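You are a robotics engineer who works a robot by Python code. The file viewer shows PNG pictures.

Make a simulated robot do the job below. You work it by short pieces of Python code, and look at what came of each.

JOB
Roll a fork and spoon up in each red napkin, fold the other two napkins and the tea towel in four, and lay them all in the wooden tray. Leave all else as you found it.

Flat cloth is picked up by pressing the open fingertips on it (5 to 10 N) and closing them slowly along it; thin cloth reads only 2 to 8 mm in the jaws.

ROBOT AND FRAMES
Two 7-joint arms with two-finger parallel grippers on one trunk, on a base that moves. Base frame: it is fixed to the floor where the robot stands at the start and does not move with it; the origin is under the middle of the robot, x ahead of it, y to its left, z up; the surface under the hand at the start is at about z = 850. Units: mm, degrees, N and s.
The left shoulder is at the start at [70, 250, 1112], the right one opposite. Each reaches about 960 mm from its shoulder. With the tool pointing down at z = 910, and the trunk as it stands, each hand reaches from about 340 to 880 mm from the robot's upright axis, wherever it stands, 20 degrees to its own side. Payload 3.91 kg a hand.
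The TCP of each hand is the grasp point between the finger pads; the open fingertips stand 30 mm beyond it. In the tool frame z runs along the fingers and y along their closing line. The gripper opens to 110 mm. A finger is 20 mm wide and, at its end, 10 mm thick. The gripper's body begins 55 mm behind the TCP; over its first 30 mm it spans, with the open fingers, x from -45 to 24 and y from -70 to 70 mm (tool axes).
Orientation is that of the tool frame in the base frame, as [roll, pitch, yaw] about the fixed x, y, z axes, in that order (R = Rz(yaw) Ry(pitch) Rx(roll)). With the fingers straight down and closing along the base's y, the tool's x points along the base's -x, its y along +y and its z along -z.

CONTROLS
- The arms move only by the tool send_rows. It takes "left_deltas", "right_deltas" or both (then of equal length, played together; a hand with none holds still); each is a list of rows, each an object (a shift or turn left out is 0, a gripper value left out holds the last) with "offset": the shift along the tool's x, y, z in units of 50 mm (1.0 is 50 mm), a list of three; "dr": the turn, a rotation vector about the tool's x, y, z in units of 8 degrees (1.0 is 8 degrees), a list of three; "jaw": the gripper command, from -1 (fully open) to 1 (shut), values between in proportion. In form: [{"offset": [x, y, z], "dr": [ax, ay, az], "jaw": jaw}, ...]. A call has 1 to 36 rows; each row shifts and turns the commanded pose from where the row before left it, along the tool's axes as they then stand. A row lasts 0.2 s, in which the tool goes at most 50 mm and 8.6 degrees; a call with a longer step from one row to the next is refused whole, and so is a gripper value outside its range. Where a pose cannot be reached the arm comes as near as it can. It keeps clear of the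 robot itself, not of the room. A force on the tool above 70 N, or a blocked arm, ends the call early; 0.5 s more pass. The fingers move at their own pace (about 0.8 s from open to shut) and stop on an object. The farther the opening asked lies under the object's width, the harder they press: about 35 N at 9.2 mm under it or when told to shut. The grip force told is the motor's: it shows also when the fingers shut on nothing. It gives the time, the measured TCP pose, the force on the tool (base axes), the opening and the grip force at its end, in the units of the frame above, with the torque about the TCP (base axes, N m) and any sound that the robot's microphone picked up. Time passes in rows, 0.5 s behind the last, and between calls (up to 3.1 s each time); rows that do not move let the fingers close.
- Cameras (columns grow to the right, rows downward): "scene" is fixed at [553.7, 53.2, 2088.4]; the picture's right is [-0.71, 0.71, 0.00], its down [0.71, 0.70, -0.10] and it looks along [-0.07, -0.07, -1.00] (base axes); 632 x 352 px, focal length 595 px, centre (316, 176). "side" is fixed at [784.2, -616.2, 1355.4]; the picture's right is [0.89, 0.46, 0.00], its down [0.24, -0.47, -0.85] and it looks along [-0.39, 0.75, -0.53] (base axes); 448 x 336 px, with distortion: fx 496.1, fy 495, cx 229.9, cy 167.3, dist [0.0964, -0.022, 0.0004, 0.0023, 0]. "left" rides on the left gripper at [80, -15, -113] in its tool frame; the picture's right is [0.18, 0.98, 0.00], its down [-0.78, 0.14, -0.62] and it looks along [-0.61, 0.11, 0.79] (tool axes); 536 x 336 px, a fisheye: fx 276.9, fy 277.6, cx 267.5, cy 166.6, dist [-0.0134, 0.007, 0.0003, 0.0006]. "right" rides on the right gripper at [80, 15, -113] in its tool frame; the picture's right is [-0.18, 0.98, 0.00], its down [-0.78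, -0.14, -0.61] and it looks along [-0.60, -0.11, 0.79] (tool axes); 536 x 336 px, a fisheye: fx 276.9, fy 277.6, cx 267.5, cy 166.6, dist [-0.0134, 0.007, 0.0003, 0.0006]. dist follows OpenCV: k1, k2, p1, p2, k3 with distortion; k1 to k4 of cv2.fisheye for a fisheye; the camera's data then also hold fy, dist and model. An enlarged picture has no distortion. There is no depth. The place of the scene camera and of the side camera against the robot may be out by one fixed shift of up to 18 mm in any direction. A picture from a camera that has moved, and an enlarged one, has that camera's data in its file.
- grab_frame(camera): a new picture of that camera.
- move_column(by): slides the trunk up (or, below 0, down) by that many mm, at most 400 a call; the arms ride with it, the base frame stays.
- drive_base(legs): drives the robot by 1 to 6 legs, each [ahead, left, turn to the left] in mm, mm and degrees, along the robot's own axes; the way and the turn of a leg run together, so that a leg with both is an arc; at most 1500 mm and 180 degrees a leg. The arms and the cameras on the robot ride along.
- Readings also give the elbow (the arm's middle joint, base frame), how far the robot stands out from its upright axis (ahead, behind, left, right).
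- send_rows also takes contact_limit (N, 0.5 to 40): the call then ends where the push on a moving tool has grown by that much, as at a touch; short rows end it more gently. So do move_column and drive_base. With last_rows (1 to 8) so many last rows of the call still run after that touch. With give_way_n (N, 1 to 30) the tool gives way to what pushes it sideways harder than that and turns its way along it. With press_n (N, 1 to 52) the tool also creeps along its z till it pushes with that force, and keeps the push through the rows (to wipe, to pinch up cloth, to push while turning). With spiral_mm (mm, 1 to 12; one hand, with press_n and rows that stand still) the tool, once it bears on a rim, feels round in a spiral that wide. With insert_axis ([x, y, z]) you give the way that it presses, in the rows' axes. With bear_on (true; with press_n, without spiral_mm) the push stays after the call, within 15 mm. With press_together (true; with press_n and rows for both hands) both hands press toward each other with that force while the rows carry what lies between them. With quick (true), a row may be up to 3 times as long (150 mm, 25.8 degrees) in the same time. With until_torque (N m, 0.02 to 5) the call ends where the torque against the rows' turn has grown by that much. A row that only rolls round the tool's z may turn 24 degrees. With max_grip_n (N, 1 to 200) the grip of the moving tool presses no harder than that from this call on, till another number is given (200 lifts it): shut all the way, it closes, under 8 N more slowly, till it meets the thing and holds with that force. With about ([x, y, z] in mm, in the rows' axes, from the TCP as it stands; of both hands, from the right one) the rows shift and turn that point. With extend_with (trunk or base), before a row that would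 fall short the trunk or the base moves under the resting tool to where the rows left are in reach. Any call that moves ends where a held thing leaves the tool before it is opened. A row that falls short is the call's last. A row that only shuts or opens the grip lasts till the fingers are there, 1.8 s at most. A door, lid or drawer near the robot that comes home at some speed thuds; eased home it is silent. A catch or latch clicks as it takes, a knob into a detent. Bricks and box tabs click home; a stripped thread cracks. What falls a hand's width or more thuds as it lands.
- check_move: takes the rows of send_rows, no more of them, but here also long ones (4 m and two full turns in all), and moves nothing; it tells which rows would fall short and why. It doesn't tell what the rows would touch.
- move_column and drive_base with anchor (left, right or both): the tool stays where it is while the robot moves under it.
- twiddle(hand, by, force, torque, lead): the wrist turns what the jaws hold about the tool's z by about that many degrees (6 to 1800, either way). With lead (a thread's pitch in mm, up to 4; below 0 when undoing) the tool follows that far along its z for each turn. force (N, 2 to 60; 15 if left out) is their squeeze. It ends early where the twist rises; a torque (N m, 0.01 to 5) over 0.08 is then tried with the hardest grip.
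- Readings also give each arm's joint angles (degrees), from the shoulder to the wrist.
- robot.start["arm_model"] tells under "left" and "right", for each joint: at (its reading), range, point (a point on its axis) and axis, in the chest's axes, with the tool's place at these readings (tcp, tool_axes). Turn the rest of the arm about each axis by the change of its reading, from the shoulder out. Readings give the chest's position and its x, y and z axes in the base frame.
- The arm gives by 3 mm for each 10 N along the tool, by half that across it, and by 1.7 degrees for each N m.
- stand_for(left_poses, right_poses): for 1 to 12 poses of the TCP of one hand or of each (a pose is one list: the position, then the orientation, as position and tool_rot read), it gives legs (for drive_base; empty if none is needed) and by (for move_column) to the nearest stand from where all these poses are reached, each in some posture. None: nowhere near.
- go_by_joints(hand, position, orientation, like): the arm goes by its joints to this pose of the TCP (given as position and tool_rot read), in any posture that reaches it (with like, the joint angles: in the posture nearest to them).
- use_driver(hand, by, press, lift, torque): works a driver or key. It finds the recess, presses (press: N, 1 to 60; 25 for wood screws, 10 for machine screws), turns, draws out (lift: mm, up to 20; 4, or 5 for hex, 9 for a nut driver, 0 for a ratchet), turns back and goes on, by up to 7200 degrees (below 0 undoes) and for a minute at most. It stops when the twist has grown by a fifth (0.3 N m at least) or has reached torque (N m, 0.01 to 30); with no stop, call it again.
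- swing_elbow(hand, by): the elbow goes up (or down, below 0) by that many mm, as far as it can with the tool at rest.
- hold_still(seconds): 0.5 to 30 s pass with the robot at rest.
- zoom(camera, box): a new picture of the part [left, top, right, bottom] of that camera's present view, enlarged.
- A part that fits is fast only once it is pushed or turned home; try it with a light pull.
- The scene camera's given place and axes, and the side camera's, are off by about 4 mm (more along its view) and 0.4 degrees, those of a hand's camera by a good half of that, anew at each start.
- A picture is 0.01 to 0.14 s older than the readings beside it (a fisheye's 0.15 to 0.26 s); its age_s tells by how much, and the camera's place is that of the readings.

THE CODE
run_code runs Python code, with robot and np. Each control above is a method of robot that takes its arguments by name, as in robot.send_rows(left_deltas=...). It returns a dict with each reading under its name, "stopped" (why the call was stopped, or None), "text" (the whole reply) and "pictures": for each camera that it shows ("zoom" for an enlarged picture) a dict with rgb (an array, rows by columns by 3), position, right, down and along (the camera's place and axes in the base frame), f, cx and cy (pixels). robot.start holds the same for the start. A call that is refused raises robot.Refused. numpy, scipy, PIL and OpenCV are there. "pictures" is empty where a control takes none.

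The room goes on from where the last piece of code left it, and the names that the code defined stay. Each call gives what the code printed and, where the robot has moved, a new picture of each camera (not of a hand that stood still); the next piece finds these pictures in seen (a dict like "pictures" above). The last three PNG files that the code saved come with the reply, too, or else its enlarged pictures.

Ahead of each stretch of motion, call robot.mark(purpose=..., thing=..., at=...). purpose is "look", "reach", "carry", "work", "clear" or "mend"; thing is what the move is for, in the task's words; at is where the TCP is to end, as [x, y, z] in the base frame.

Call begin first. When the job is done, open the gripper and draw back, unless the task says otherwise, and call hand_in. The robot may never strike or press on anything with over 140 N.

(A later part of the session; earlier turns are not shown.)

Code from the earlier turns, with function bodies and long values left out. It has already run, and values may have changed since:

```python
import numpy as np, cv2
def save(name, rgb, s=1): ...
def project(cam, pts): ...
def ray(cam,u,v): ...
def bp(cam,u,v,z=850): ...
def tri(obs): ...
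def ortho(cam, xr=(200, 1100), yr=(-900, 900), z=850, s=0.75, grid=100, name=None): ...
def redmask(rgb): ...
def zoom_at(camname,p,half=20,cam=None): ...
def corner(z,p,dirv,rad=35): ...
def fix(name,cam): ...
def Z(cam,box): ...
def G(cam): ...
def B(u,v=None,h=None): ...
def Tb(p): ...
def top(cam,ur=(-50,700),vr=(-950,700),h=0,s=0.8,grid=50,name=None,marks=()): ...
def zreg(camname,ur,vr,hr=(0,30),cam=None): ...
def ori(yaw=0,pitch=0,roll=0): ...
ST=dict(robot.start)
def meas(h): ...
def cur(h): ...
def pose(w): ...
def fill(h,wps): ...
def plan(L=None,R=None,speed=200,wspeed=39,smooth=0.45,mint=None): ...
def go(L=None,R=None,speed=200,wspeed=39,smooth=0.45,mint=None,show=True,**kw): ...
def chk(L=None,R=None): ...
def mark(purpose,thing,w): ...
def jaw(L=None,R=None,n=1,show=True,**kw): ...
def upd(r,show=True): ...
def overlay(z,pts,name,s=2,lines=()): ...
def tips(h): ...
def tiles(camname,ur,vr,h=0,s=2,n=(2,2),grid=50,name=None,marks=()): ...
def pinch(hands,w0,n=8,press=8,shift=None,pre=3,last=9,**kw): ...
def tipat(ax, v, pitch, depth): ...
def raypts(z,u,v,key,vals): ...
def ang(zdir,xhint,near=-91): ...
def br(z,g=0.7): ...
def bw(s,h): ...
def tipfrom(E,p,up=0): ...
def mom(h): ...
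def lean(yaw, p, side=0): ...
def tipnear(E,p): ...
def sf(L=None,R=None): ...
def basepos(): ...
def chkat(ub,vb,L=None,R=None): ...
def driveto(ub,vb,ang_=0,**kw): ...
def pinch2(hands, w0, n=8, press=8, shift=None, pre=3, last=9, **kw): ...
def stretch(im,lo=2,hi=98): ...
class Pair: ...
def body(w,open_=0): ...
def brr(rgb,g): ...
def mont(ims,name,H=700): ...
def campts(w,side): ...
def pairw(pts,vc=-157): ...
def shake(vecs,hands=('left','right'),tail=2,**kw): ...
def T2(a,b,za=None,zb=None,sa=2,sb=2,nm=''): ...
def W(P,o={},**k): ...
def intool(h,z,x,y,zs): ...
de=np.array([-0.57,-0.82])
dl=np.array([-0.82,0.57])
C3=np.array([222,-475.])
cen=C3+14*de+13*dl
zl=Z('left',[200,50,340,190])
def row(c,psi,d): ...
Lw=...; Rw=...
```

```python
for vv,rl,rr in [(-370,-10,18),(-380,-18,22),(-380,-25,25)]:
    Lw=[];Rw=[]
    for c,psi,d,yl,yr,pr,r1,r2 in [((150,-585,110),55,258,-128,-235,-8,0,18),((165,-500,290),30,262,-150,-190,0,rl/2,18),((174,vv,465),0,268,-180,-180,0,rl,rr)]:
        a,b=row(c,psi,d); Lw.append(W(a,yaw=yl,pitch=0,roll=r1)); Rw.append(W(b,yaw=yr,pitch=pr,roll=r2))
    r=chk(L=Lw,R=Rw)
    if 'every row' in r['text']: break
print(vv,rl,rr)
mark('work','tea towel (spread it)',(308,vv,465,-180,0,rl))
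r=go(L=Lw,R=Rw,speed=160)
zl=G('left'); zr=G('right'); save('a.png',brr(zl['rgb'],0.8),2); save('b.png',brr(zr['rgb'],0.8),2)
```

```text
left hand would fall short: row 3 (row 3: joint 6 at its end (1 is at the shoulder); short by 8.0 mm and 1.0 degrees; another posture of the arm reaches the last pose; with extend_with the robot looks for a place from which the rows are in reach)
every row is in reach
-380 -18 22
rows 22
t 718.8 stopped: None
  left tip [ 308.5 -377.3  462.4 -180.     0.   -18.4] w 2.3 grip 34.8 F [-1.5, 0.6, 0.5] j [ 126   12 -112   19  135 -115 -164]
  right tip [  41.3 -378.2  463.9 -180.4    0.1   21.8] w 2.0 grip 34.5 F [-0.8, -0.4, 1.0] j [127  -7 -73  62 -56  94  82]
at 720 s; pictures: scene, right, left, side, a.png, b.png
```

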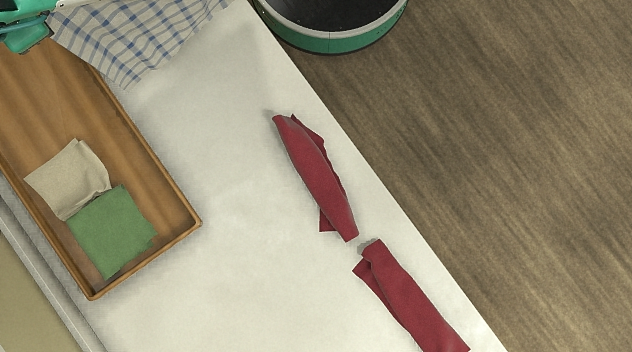

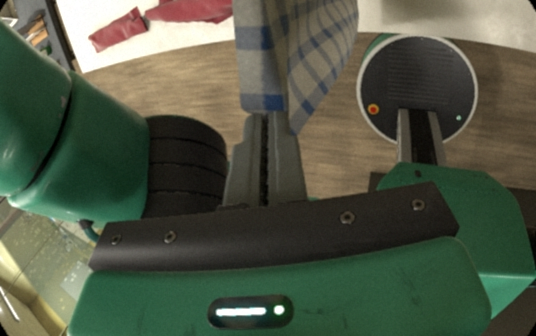

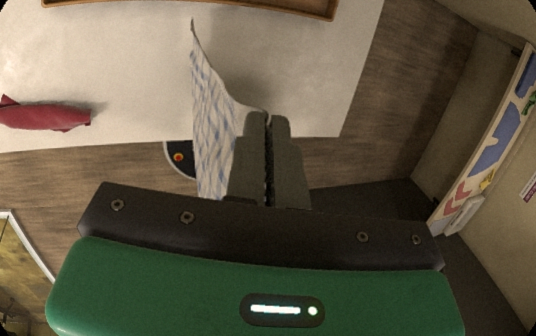

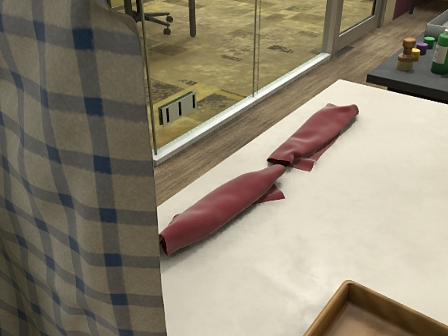

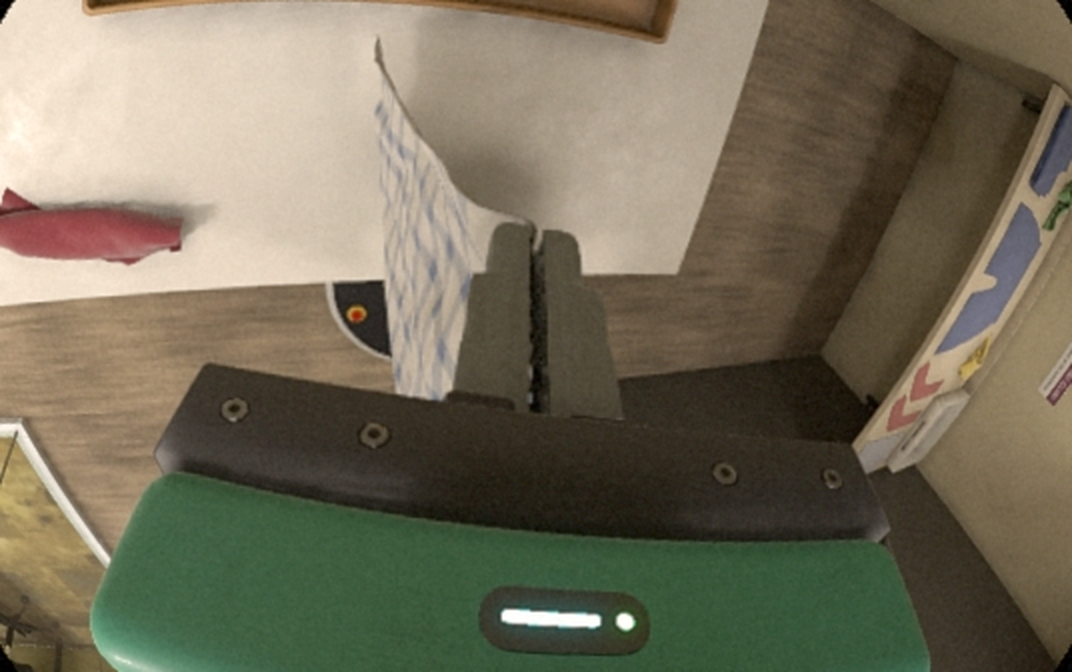

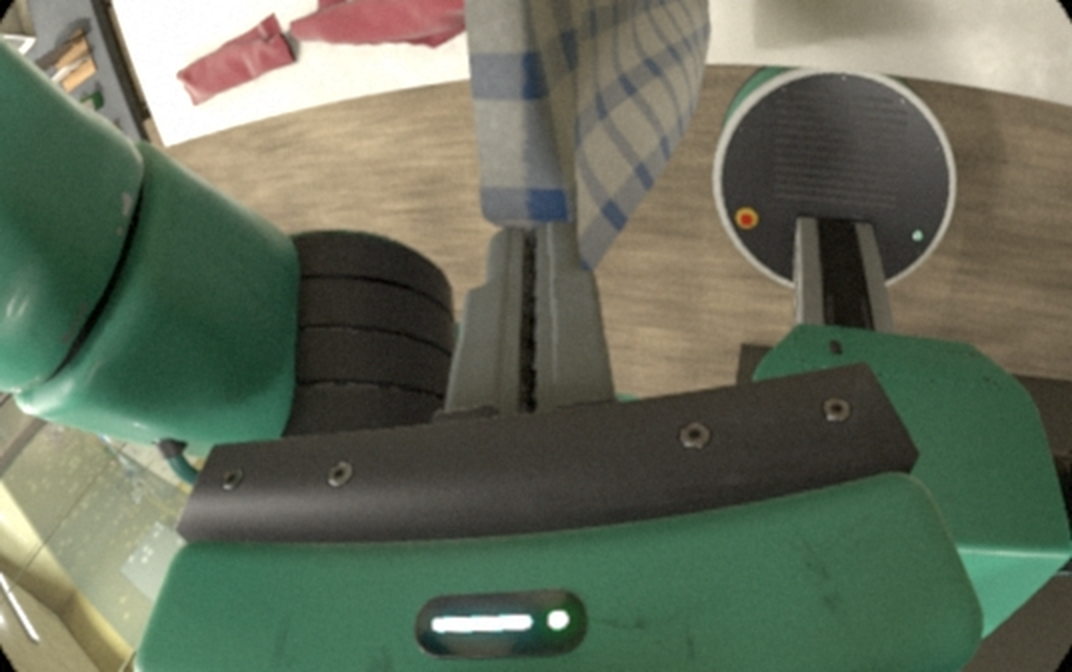

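```python
zl=Z('left',[160,0,330,200]); zr=Z('right',[200,0,380,170]); zc=Z('scene',[20,0,250,100])
mont([brr(zl['rgb'],0.8),brr(zr['rgb'],0.8)],'a.png',804); save('c.png',zc['rgb'],2.2)
```

```text
[(804, 1.5), (804, 1.5)]
at 721 s; pictures: a.png, c.png
```

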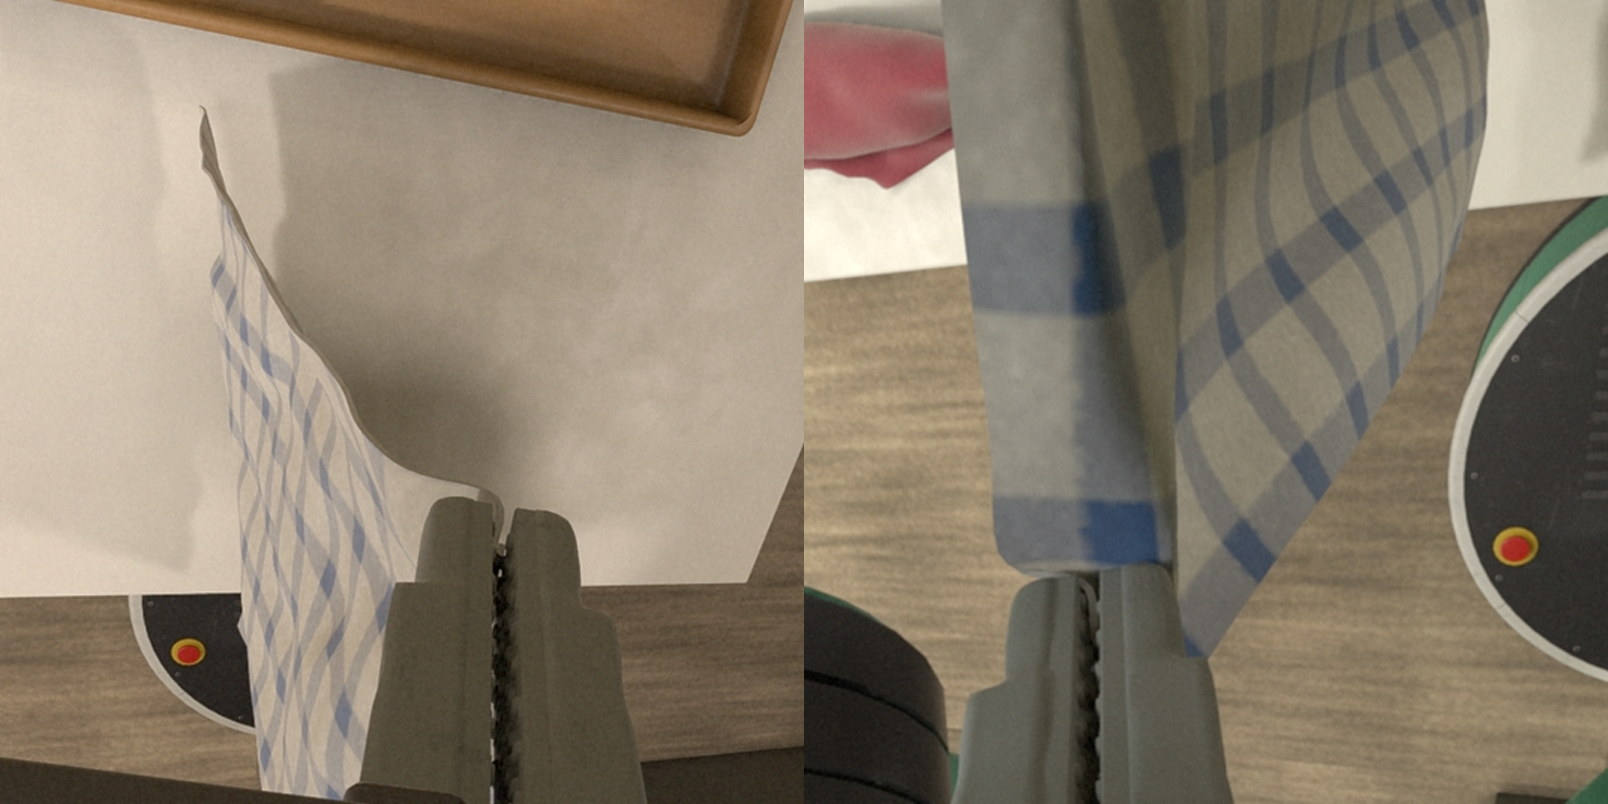

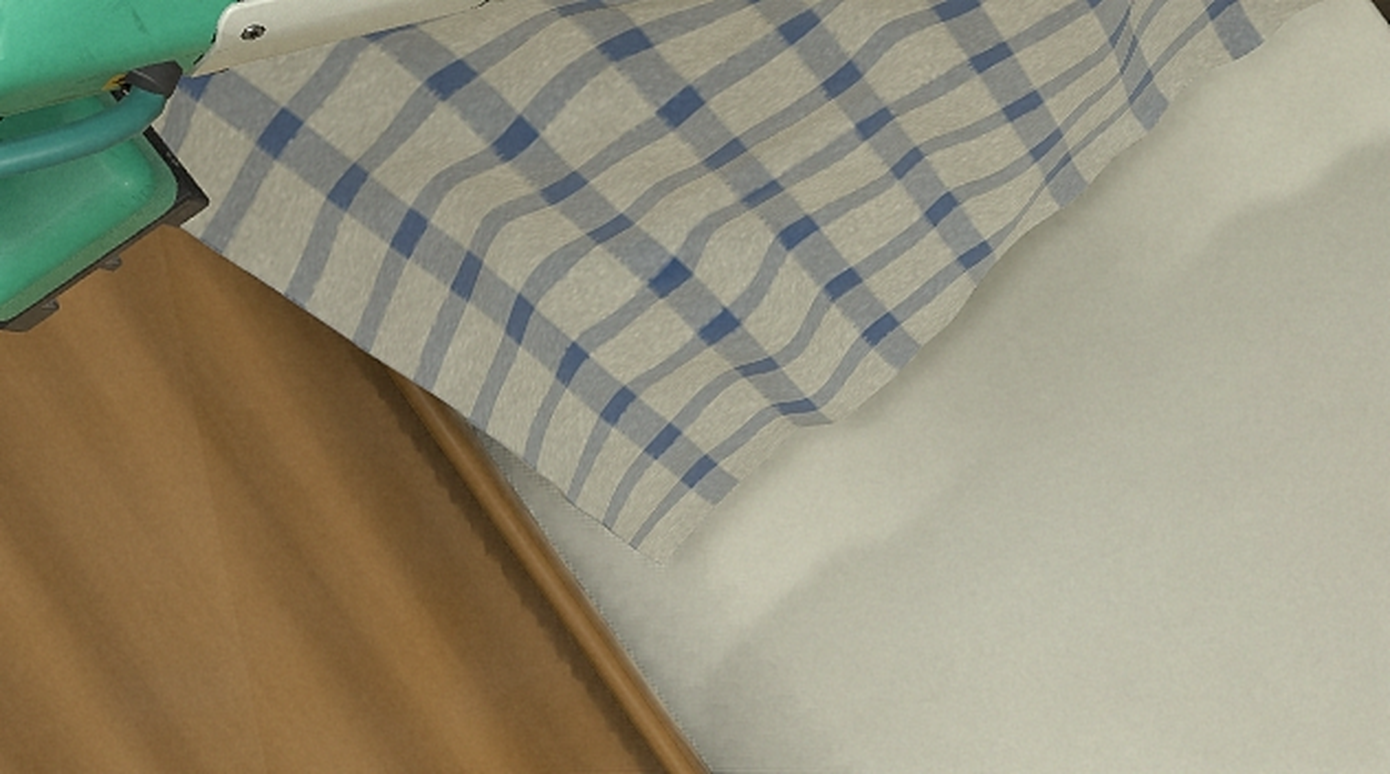

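```python
C4=T2((202,106),(662,565),zl,zc,1.5,2.2,'C4')
print(np.linalg.norm(C4-cur('left')[:3]))
for x,y in[(722,492),(815,425),(905,358),(990,262),(1075,195),(1158,115),(1245,52)]: print(raypts(zc,x/2.2,y/2.2,'h',[C4[2]])[0].round(0))
for hh in('left','right'): print(hh,ST[hh+'_ft_force'])
```

```text
C4 (202, 106) (662, 565) [ 305.3 -361.4   44.8] 0.8
417.9808882029869
[ 274. -370.   45.]
[ 235. -370.   45.]
[ 197. -371.   45.]
[ 155. -381.   45.]
[ 118. -383.   45.]
[  79. -388.   45.]
[  42. -389.   45.]
left [-1.5, 0.6, 0.5]
right [-0.8, -0.4, 1.0]
at 721 s; pictures: none, as the robot has not moved
```

```python
def rowu(pts):
    L=[];R=[]
    for v,h,uc,d,rl,rr,dv,dh in pts:
        L.append(dict(u=uc+d/2,v=v+dv/2,h=h+dh/2,yaw=-180,pitch=0,roll=rl)); R.append(dict(u=uc-d/2,v=v-dv/2,h=h-dh/2,yaw=-180,pitch=0,roll=rr))
    return L,R
PA=[(-385,432,177,272,-12,20,0,8),(-460,398,177,273,-2,15,-2,8),(-580,320,177,274,8,12,-5,6),(-700,218,177,274,12,12,-6,5)]
PB=[(-688,190,177,274,5,5,-5,5),(-635,175,176,274,-8,-8,0,0),(-555,128,175,274,-20,-20,0,0),(-485,62,175,274,-28,-28,0,0),(-440,22,175,274,-30,-30,0,0)]
Lw,Rw=rowu(PA+PB); r=chk(L=Lw,R=Rw)
if 'every row' in r['text']:
    Lw,Rw=rowu(PA)
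    mark('work','tea towel (first fold)',(314,-703,220,-180,0,12))
    r=go(L=Lw,R=Rw,speed=[100,130,140,120])
    zl=G('left'); zr=G('right'); zc=Z('scene',[60,0,280,100])
    top(zl,(-40,360),(-760,-330),1,2.2,20,'a.png'); top(zr,(-40,360),(-760,-330),1,2.2,20,'b.png'); top(zc,(-40,360),(-760,-330),1,2.2,20,'c.png')
```

```text
left hand would fall short: row 4 (row 4: the arm would meet the robot's body; short by 58.0 mm and 1.0 degrees; another posture of the arm reaches the last pose; with extend_with the robot looks for a place from which the rows are in reach)
at 721 s; pictures: scene, side
```

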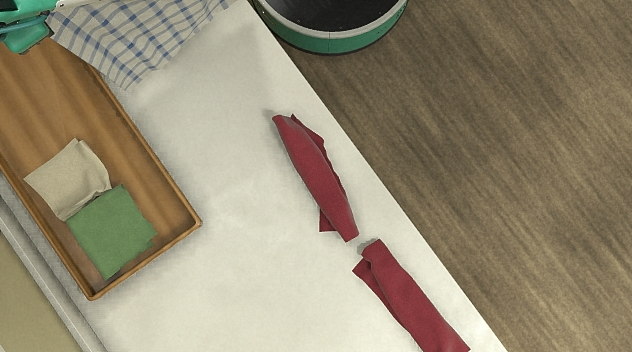

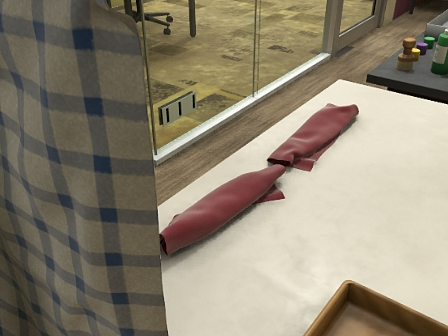

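```python
for rl in(-5,-12,-20):
    PA=[(-385,432,177,272,-16,20,0,8),(-460,398,177,273,min(rl,-10),15,-2,8),(-580,320,177,274,rl,10,-5,6),(-695,220,177,274,rl,5,-6,5)]
    PB=[(-685,190,177,274,rl,0,-5,5),(-635,175,176,274,min(rl,-10),-8,0,0),(-555,128,175,274,-20,-20,0,0),(-485,62,175,274,-28,-28,0,0),(-440,22,175,274,-30,-30,0,0)]
    Lw,Rw=rowu(PA+PB); r=chk(L=Lw,R=Rw)
    if 'every row' in r['text']: break
print(rl)
if 'every row' in r['text']:
    Lw,Rw=rowu(PA)
    mark('work','tea towel (first fold)',(314,-698,222,-180,0,rl))
    r=go(L=Lw,R=Rw,speed=[100,130,140,120])
    zl=G('left'); zr=G('right'); zc=Z('scene',[60,0,280,100])
    top(zl,(-40,360),(-760,-330),1,2.2,20,'a.png'); top(zr,(-40,360),(-760,-330),1,2.2,20,'b.png'); top(zc,(-40,360),(-760,-330),1,2.2,20,'c.png')
```

```text
every row is in reach
-5
rows 19
t 726.2 stopped: None
  left tip [ 311.9 -697.8  219.1 -180.1   -0.2   -4.7] w 2.3 grip 34.9 F [-0.7, 0.1, 0.3] j [ 113  -11 -115   34  130  -90 -138]
  right tip [  43.2 -690.6  218.2 -179.8   -0.3    5.2] w 2.0 grip 34.8 F [-0.9, 0.0, 0.4] j [111  36 -85 116 -67  92  81]
at 727 s; pictures: scene, right, left, side, a.png, b.png, c.png
```

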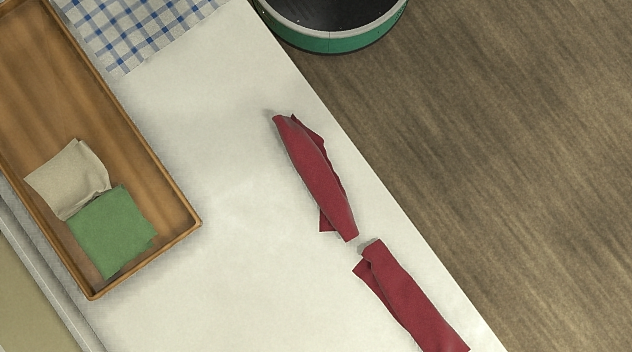

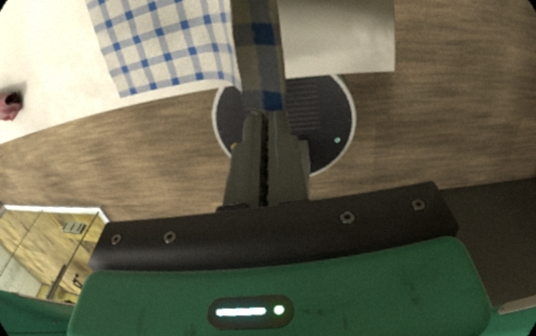

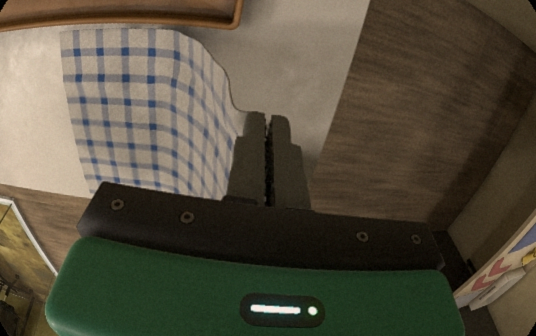

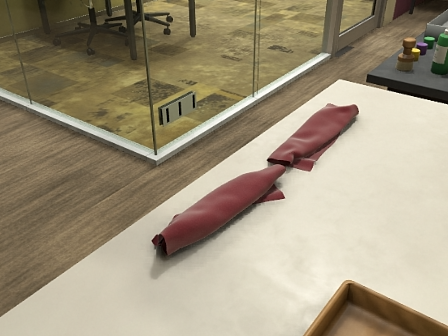

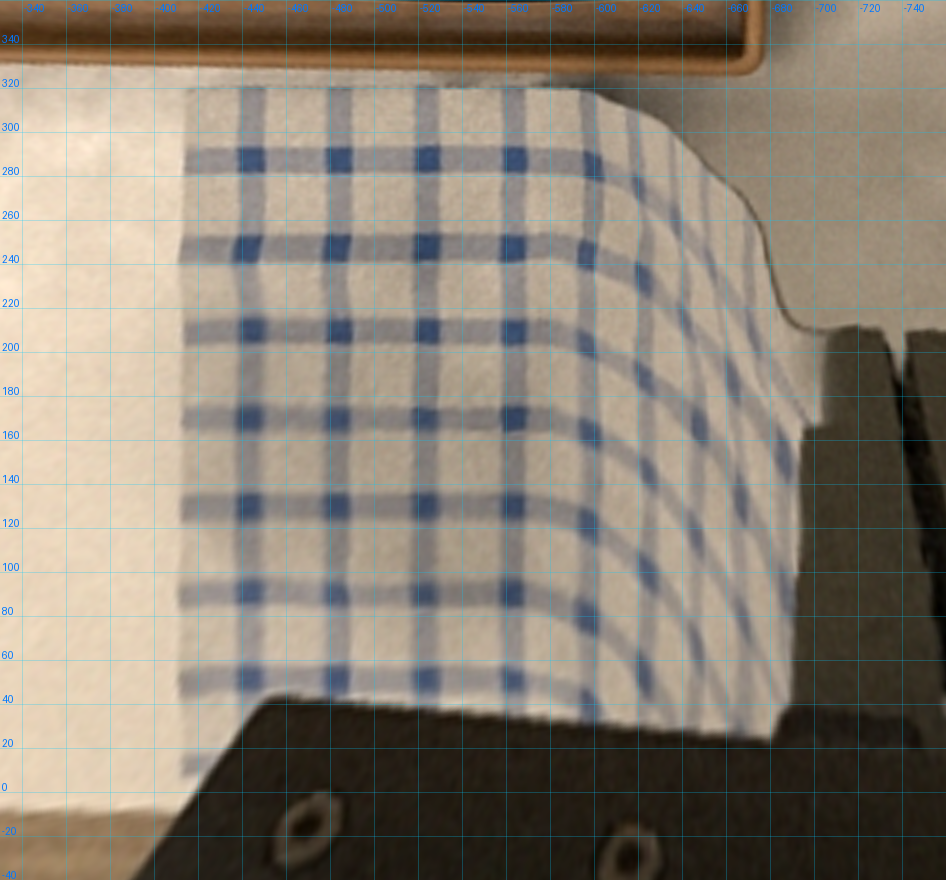

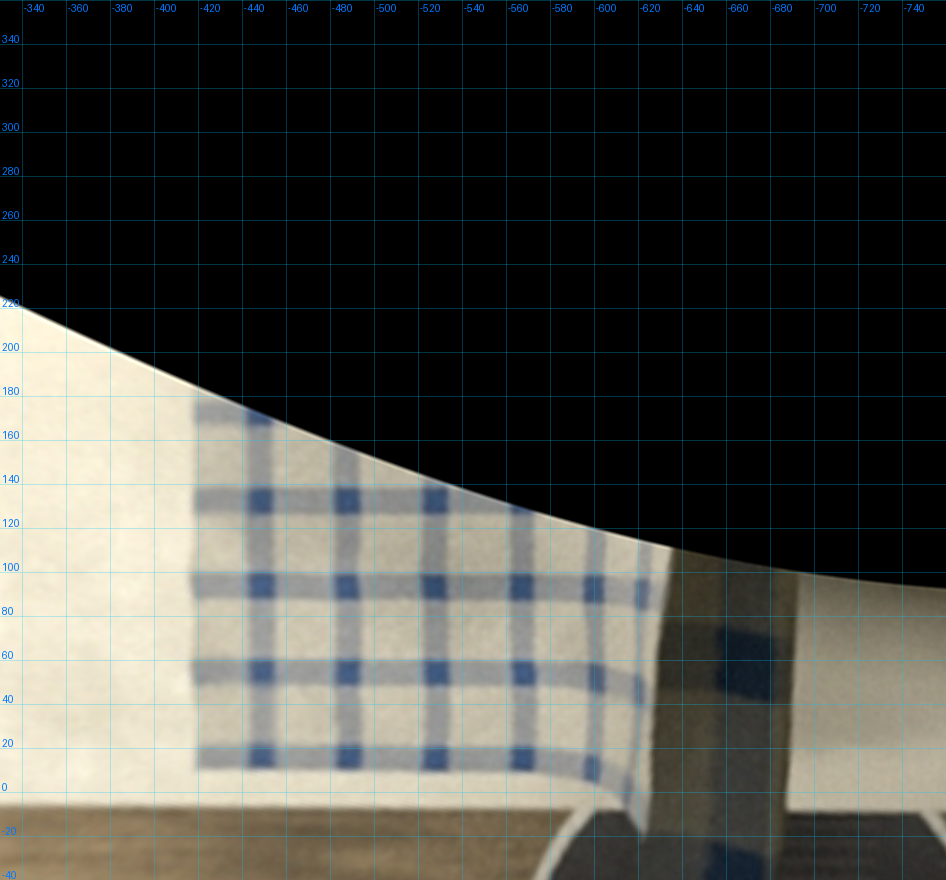

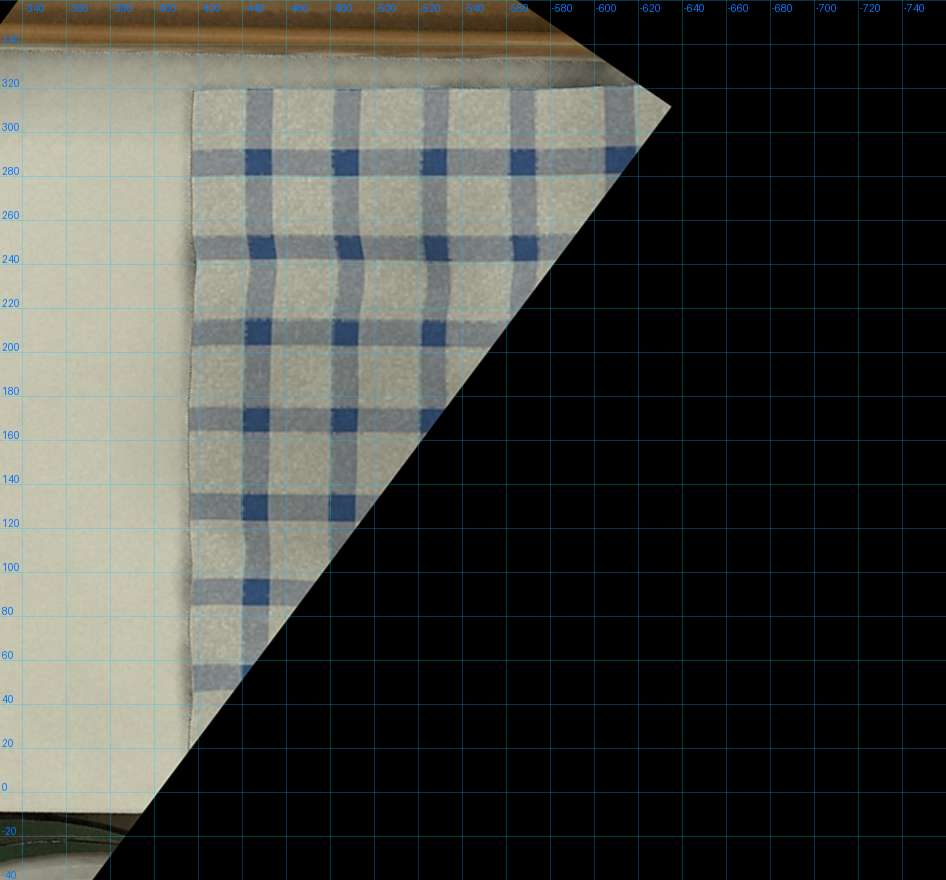

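```python
PB=[(-685,192,174,277,-5,0,-4,4),(-635,176,173,277,-10,-8,0,0),(-555,130,172,277,-20,-20,0,0),(-485,62,171,277,-28,-28,0,0)]
Lw,Rw=rowu(PB)
mark('work','tea towel (first fold)',(310,-445,20,-180,0,-30))
r=go(L=Lw,R=Rw,speed=[90,120,130,110])
zl=Z('left',[120,0,400,220]); zr=Z('right',[120,0,400,220]); zc=Z('scene',[60,0,280,100])
mont([brr(zl['rgb'],0.8),brr(zr['rgb'],0.8)],'a.png',804); top(zc,(-40,360),(-700,-330),1,2.2,20,'c.png');
```

```text
rows 15
t 730.1 stopped: None
  left tip [ 308.6 -484.1   61.4 -180.2    0.2  -27.9] w 2.3 grip 35.1 F [-3.0, 0.7, 0.8] j [ 103   30 -113   72  130  -62 -150]
  right tip [  33.  -484.9   61.3 -179.7   -0.4  -28. ] w 2.0 grip 35.0 F [1.6, 0.5, -0.4] j [ 107  -14 -107   85  -70  100   92]
[(804, 1.5), (804, 1.5)]
at 732 s; pictures: scene, right, left, side, a.png, c.png
```

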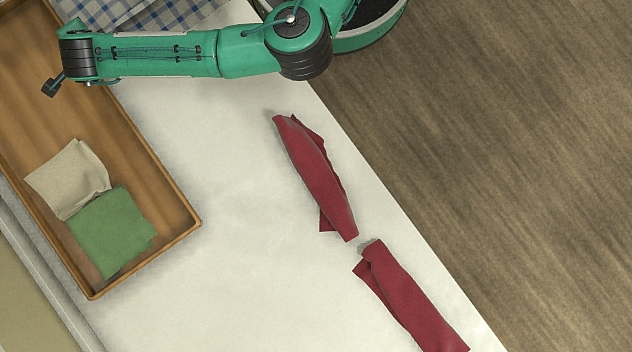

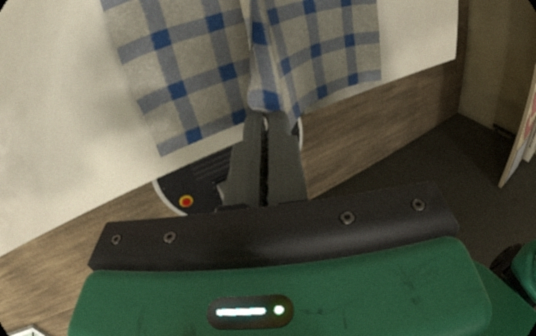

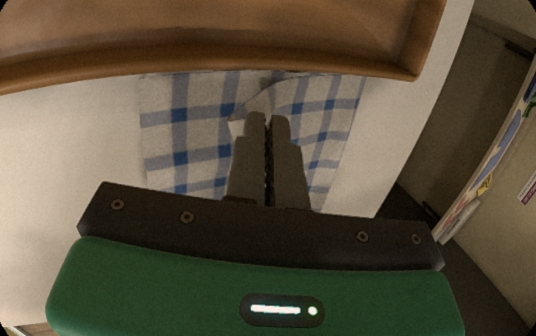

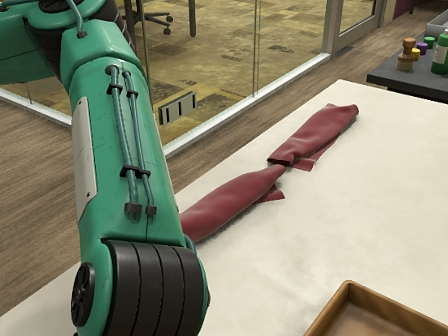

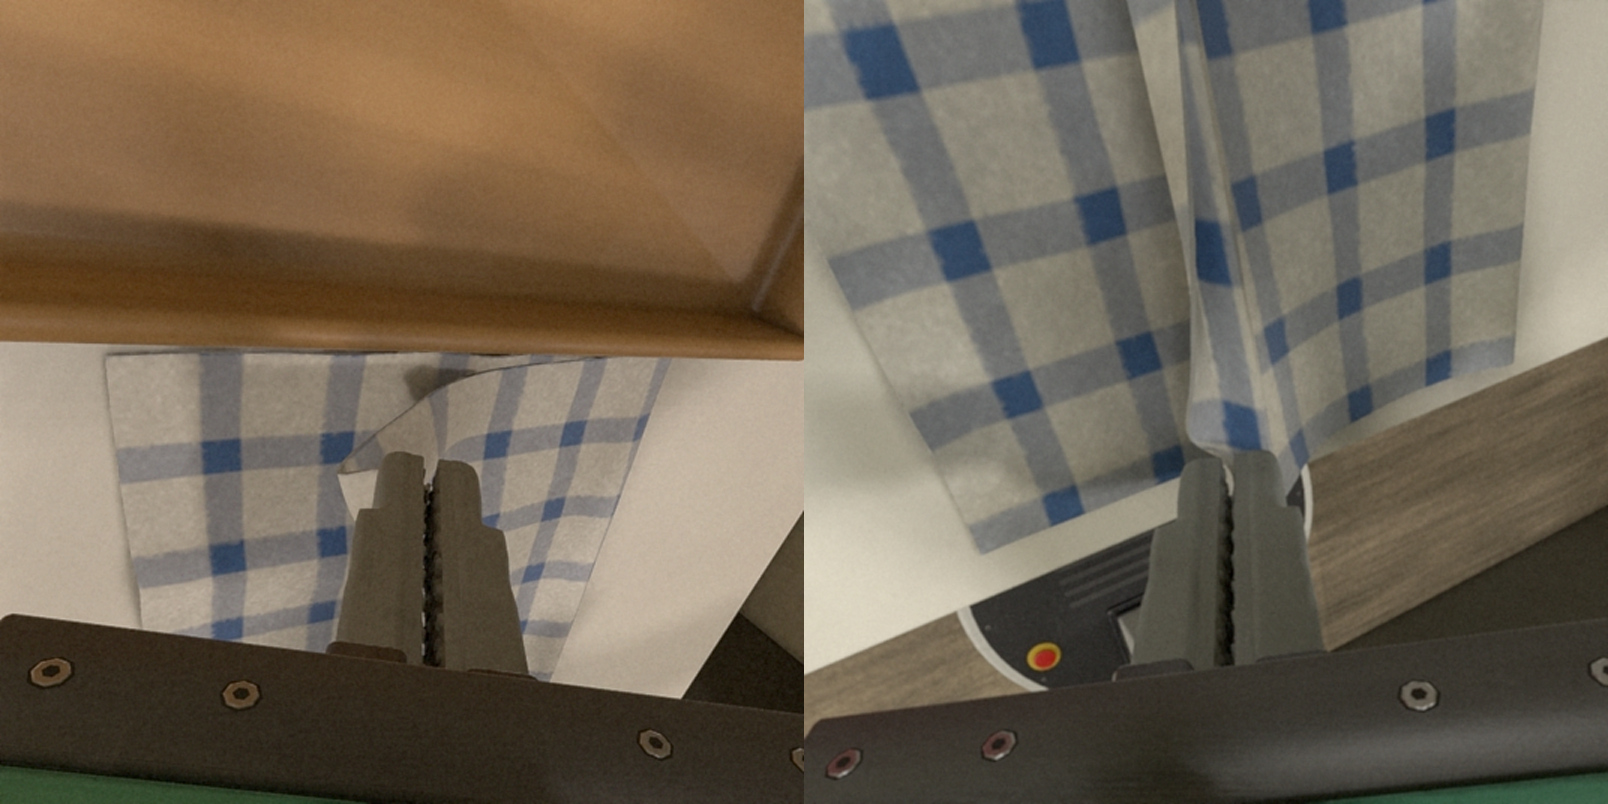

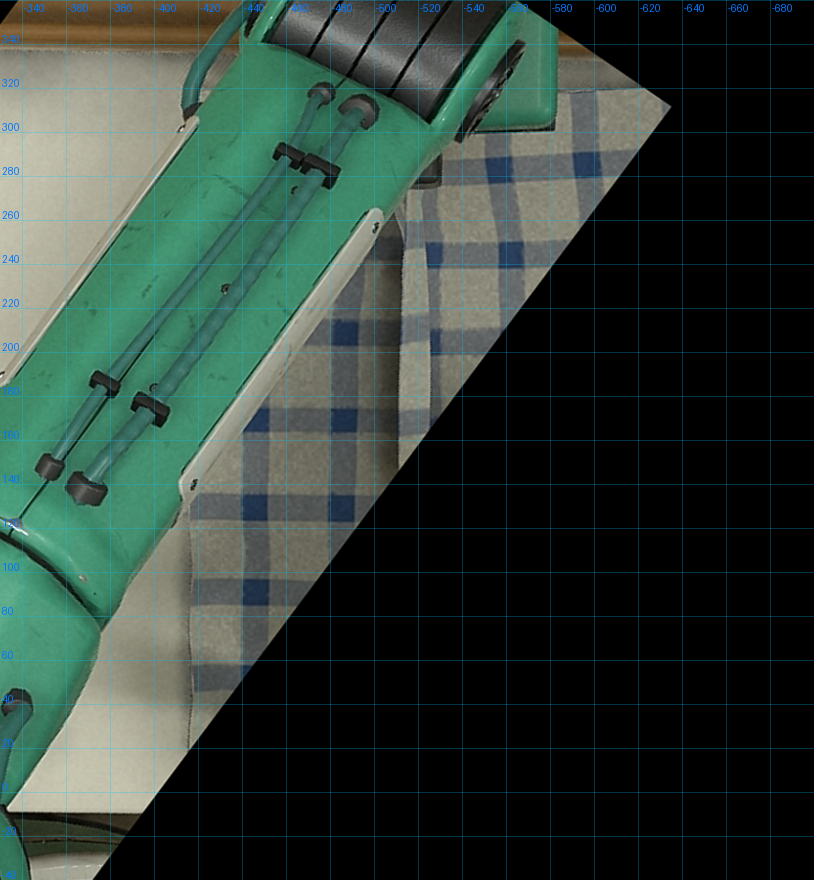

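```python
zl=Z('left',[205,65,315,175]); zr=Z('right',[215,20,335,140]); zc=Z('scene',[95,0,185,40])
mont([brr(zl['rgb'],0.6),brr(zr['rgb'],0.7)],'a.png',804); save('c.png',zc['rgb'],2)
```

```text
[(804, 1.5), (804, 1.5)]
at 733 s; pictures: a.png, c.png
```

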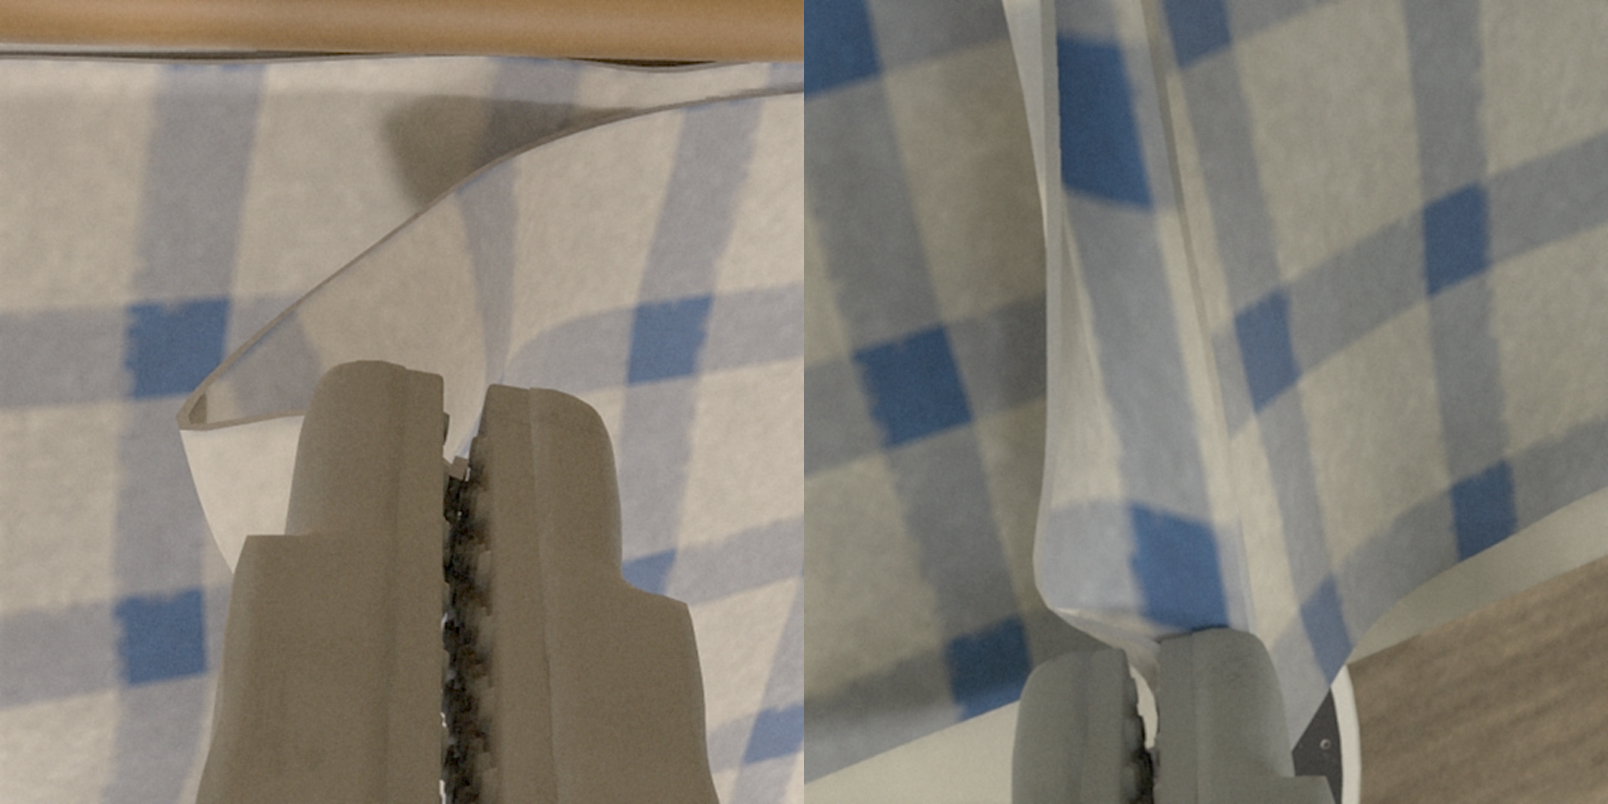

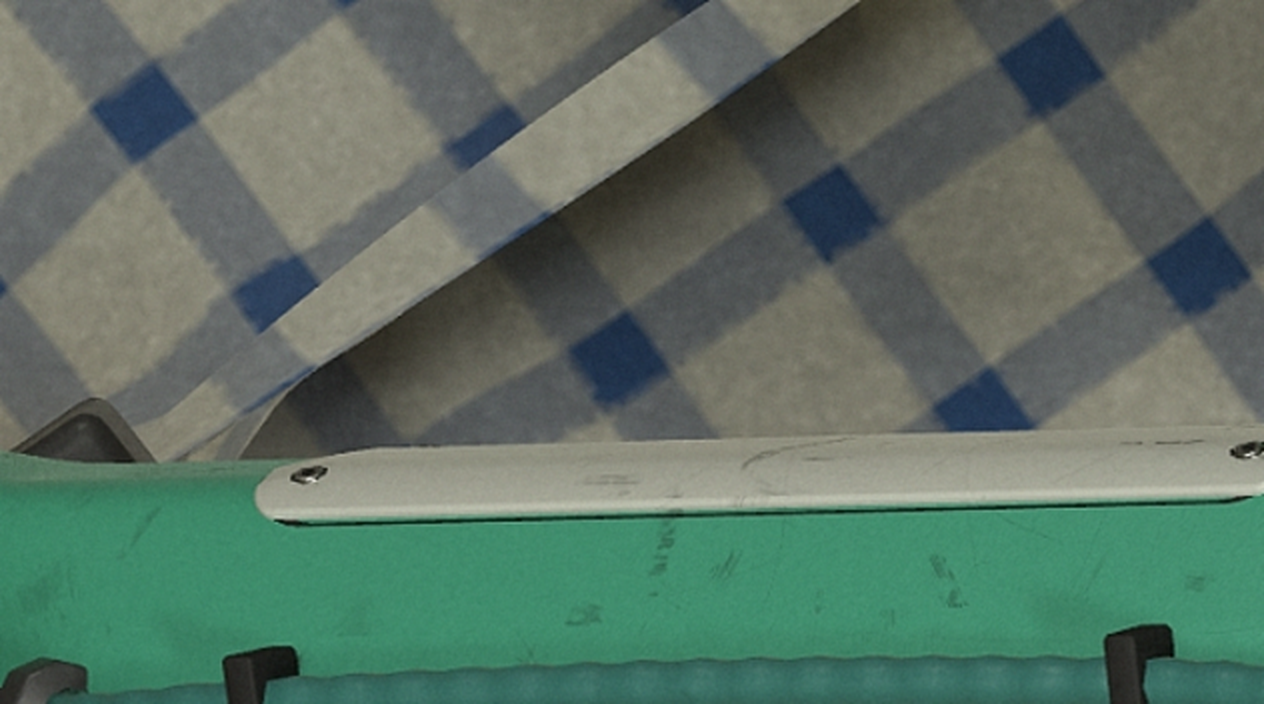

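```python
Lw,Rw=rowu([(-470,34,171,273,-34,-34,0,0),(-445,19,171,273,-38,-38,0,0)])
print([body([*[w[k] for k in('u','v','h','yaw','pitch','roll')]])[:,2].min().round(0) for w in Lw])
r=go(L=Lw,R=Rw,speed=50,smooth=0.3)
zl=Z('left',[150,40,370,220]); zr=Z('right',[150,0,370,200]); zc=Z('scene',[60,0,280,100])
mont([brr(zl['rgb'],0.7),brr(zr['rgb'],0.7)],'a.png',804); top(zc,(-40,360),(-700,-330),1,2.2,20,'c.png');
```

```text
[np.float64(65.0), np.float64(43.0)]
rows 9
t 735.7 stopped: None
  left tip [ 308.2 -447.4   20.  -179.9    0.1  -38.2] w 2.2 grip 34.7 F [-2.3, 0.5, 0.7] j [  93   37 -105   71  132  -60 -159]
  right tip [  34.3 -449.2   19.6 -180.4    0.5  -37.9] w 2.0 grip 34.8 F [0.7, 1.0, -0.5] j [  93  -23 -103   69  -82  115   91]
[(804, 1.5), (804, 1.5)]
at 736 s; pictures: scene, right, left, side, a.png, c.png
```

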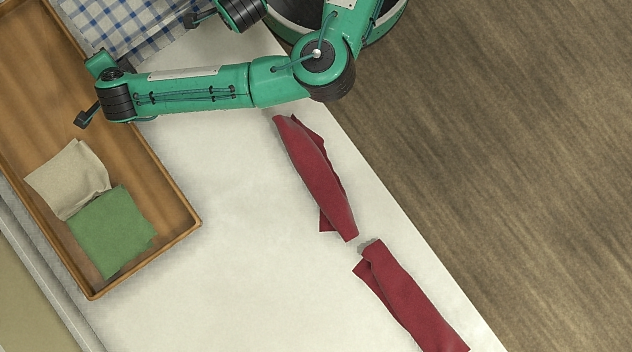

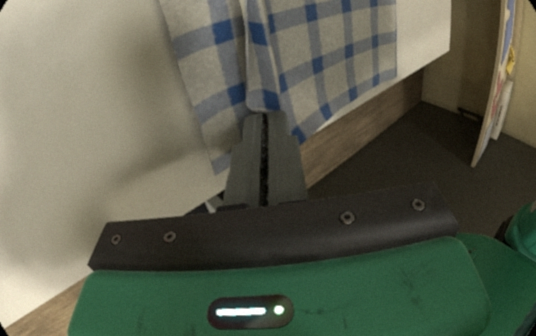

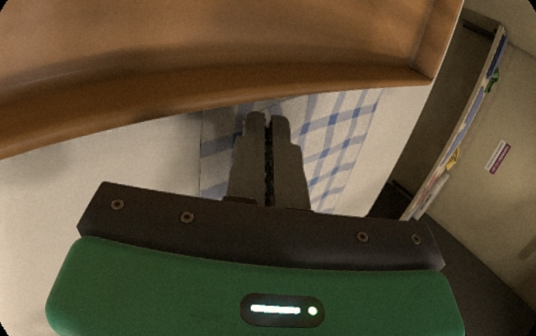

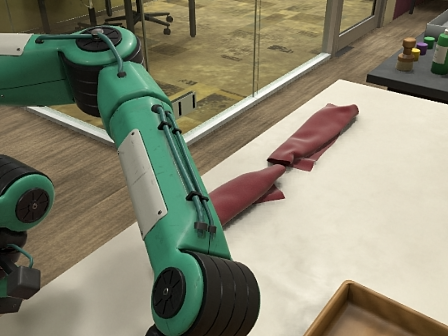

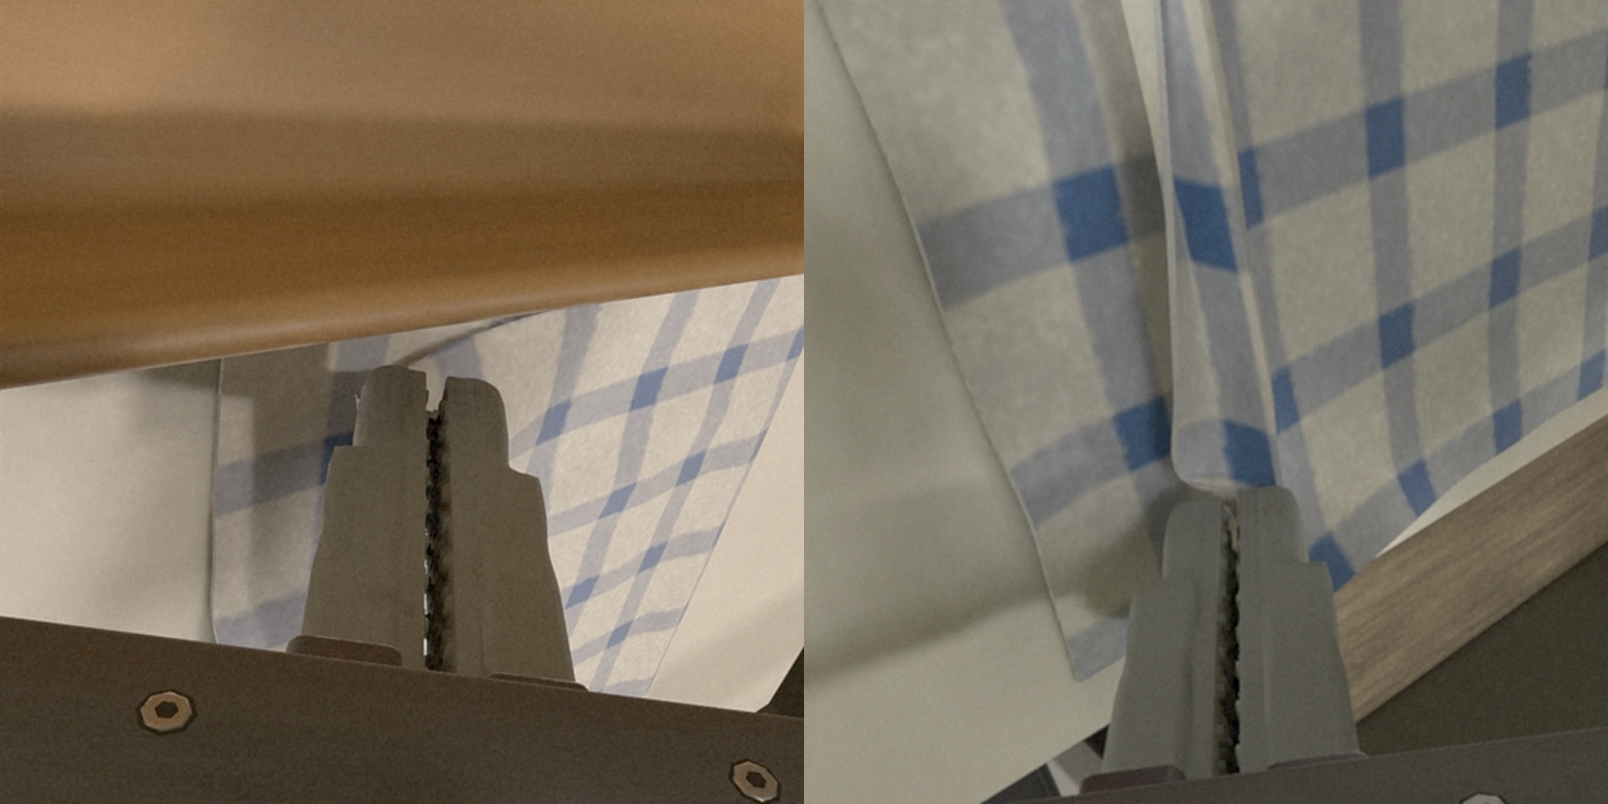

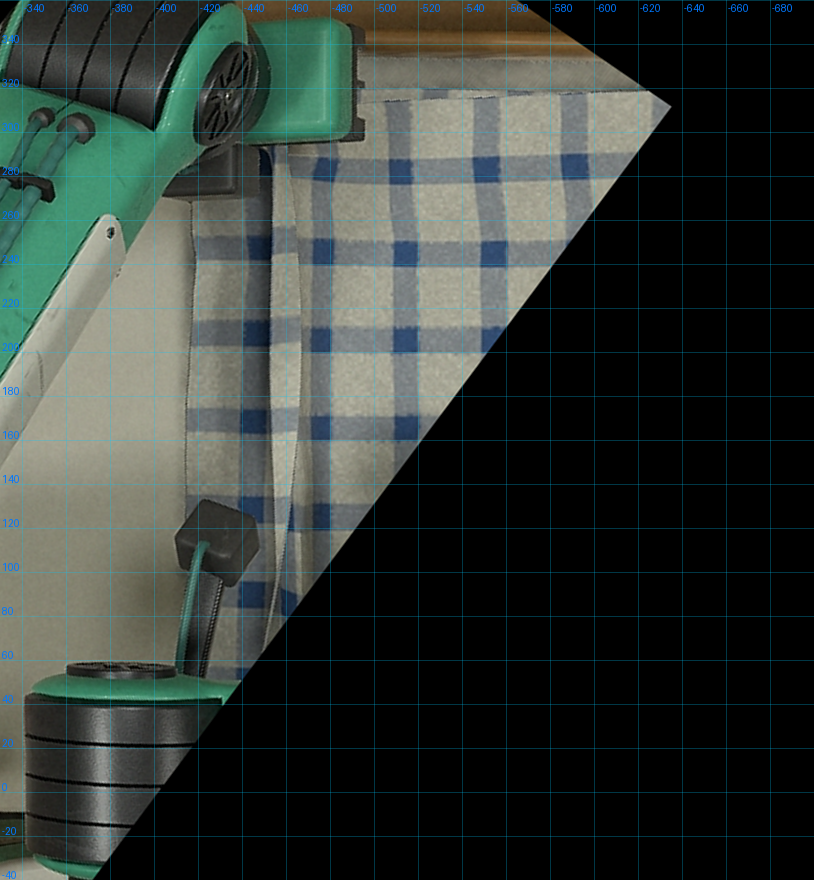

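```python
P=[(-500,85,172,271,-28,-28,0,0),(-590,172,173,269,-20,-15,0,0),(-665,203,174,269,-10,-5,0,0),(-668,183,174,269,-10,-8,0,0),(-610,150,173,269,-20,-20,0,0),(-540,95,172,269,-30,-28,0,0),(-490,42,172,269,-36,-32,0,0),(-470,20,172,269,-38,-34,0,0)]
Lw,Rw=rowu(P); r=chk(L=Lw,R=Rw)
if 'every row' in r['text']:
    mark('mend','tea towel (first fold, a little shorter)',(306,-470,20,-180,0,-38))
    r=go(L=Lw,R=Rw,speed=[130,150,130,80,130,130,110,60],smooth=0.35)
    zl=Z('left',[150,40,370,220]); zr=Z('right',[150,0,370,200]); zc=Z('scene',[60,0,280,100])
    mont([brr(zl['rgb'],0.7),brr(zr['rgb'],0.7)],'a.png',804); top(zc,(-40,360),(-700,-330),1,2.2,20,'c.png');
```

```text
every row is in reach
rows 27
t 741.9 stopped: None
  left tip [ 307.2 -470.    19.8 -179.9   -0.3  -37.8] w 2.1 grip 34.9 F [-1.1, 0.4, 1.0] j [  92   35 -104   72  130  -59 -157]
  right tip [  37.2 -470.8   19.2 -179.9   -0.2  -33.8] w 2.0 grip 35.0 F [-0.3, 1.0, -0.2] j [ 103  -20 -112   77  -71  102   90]
[(804, 1.5), (804, 1.5)]
at 742 s; pictures: scene, right, left, side, a.png, c.png
```

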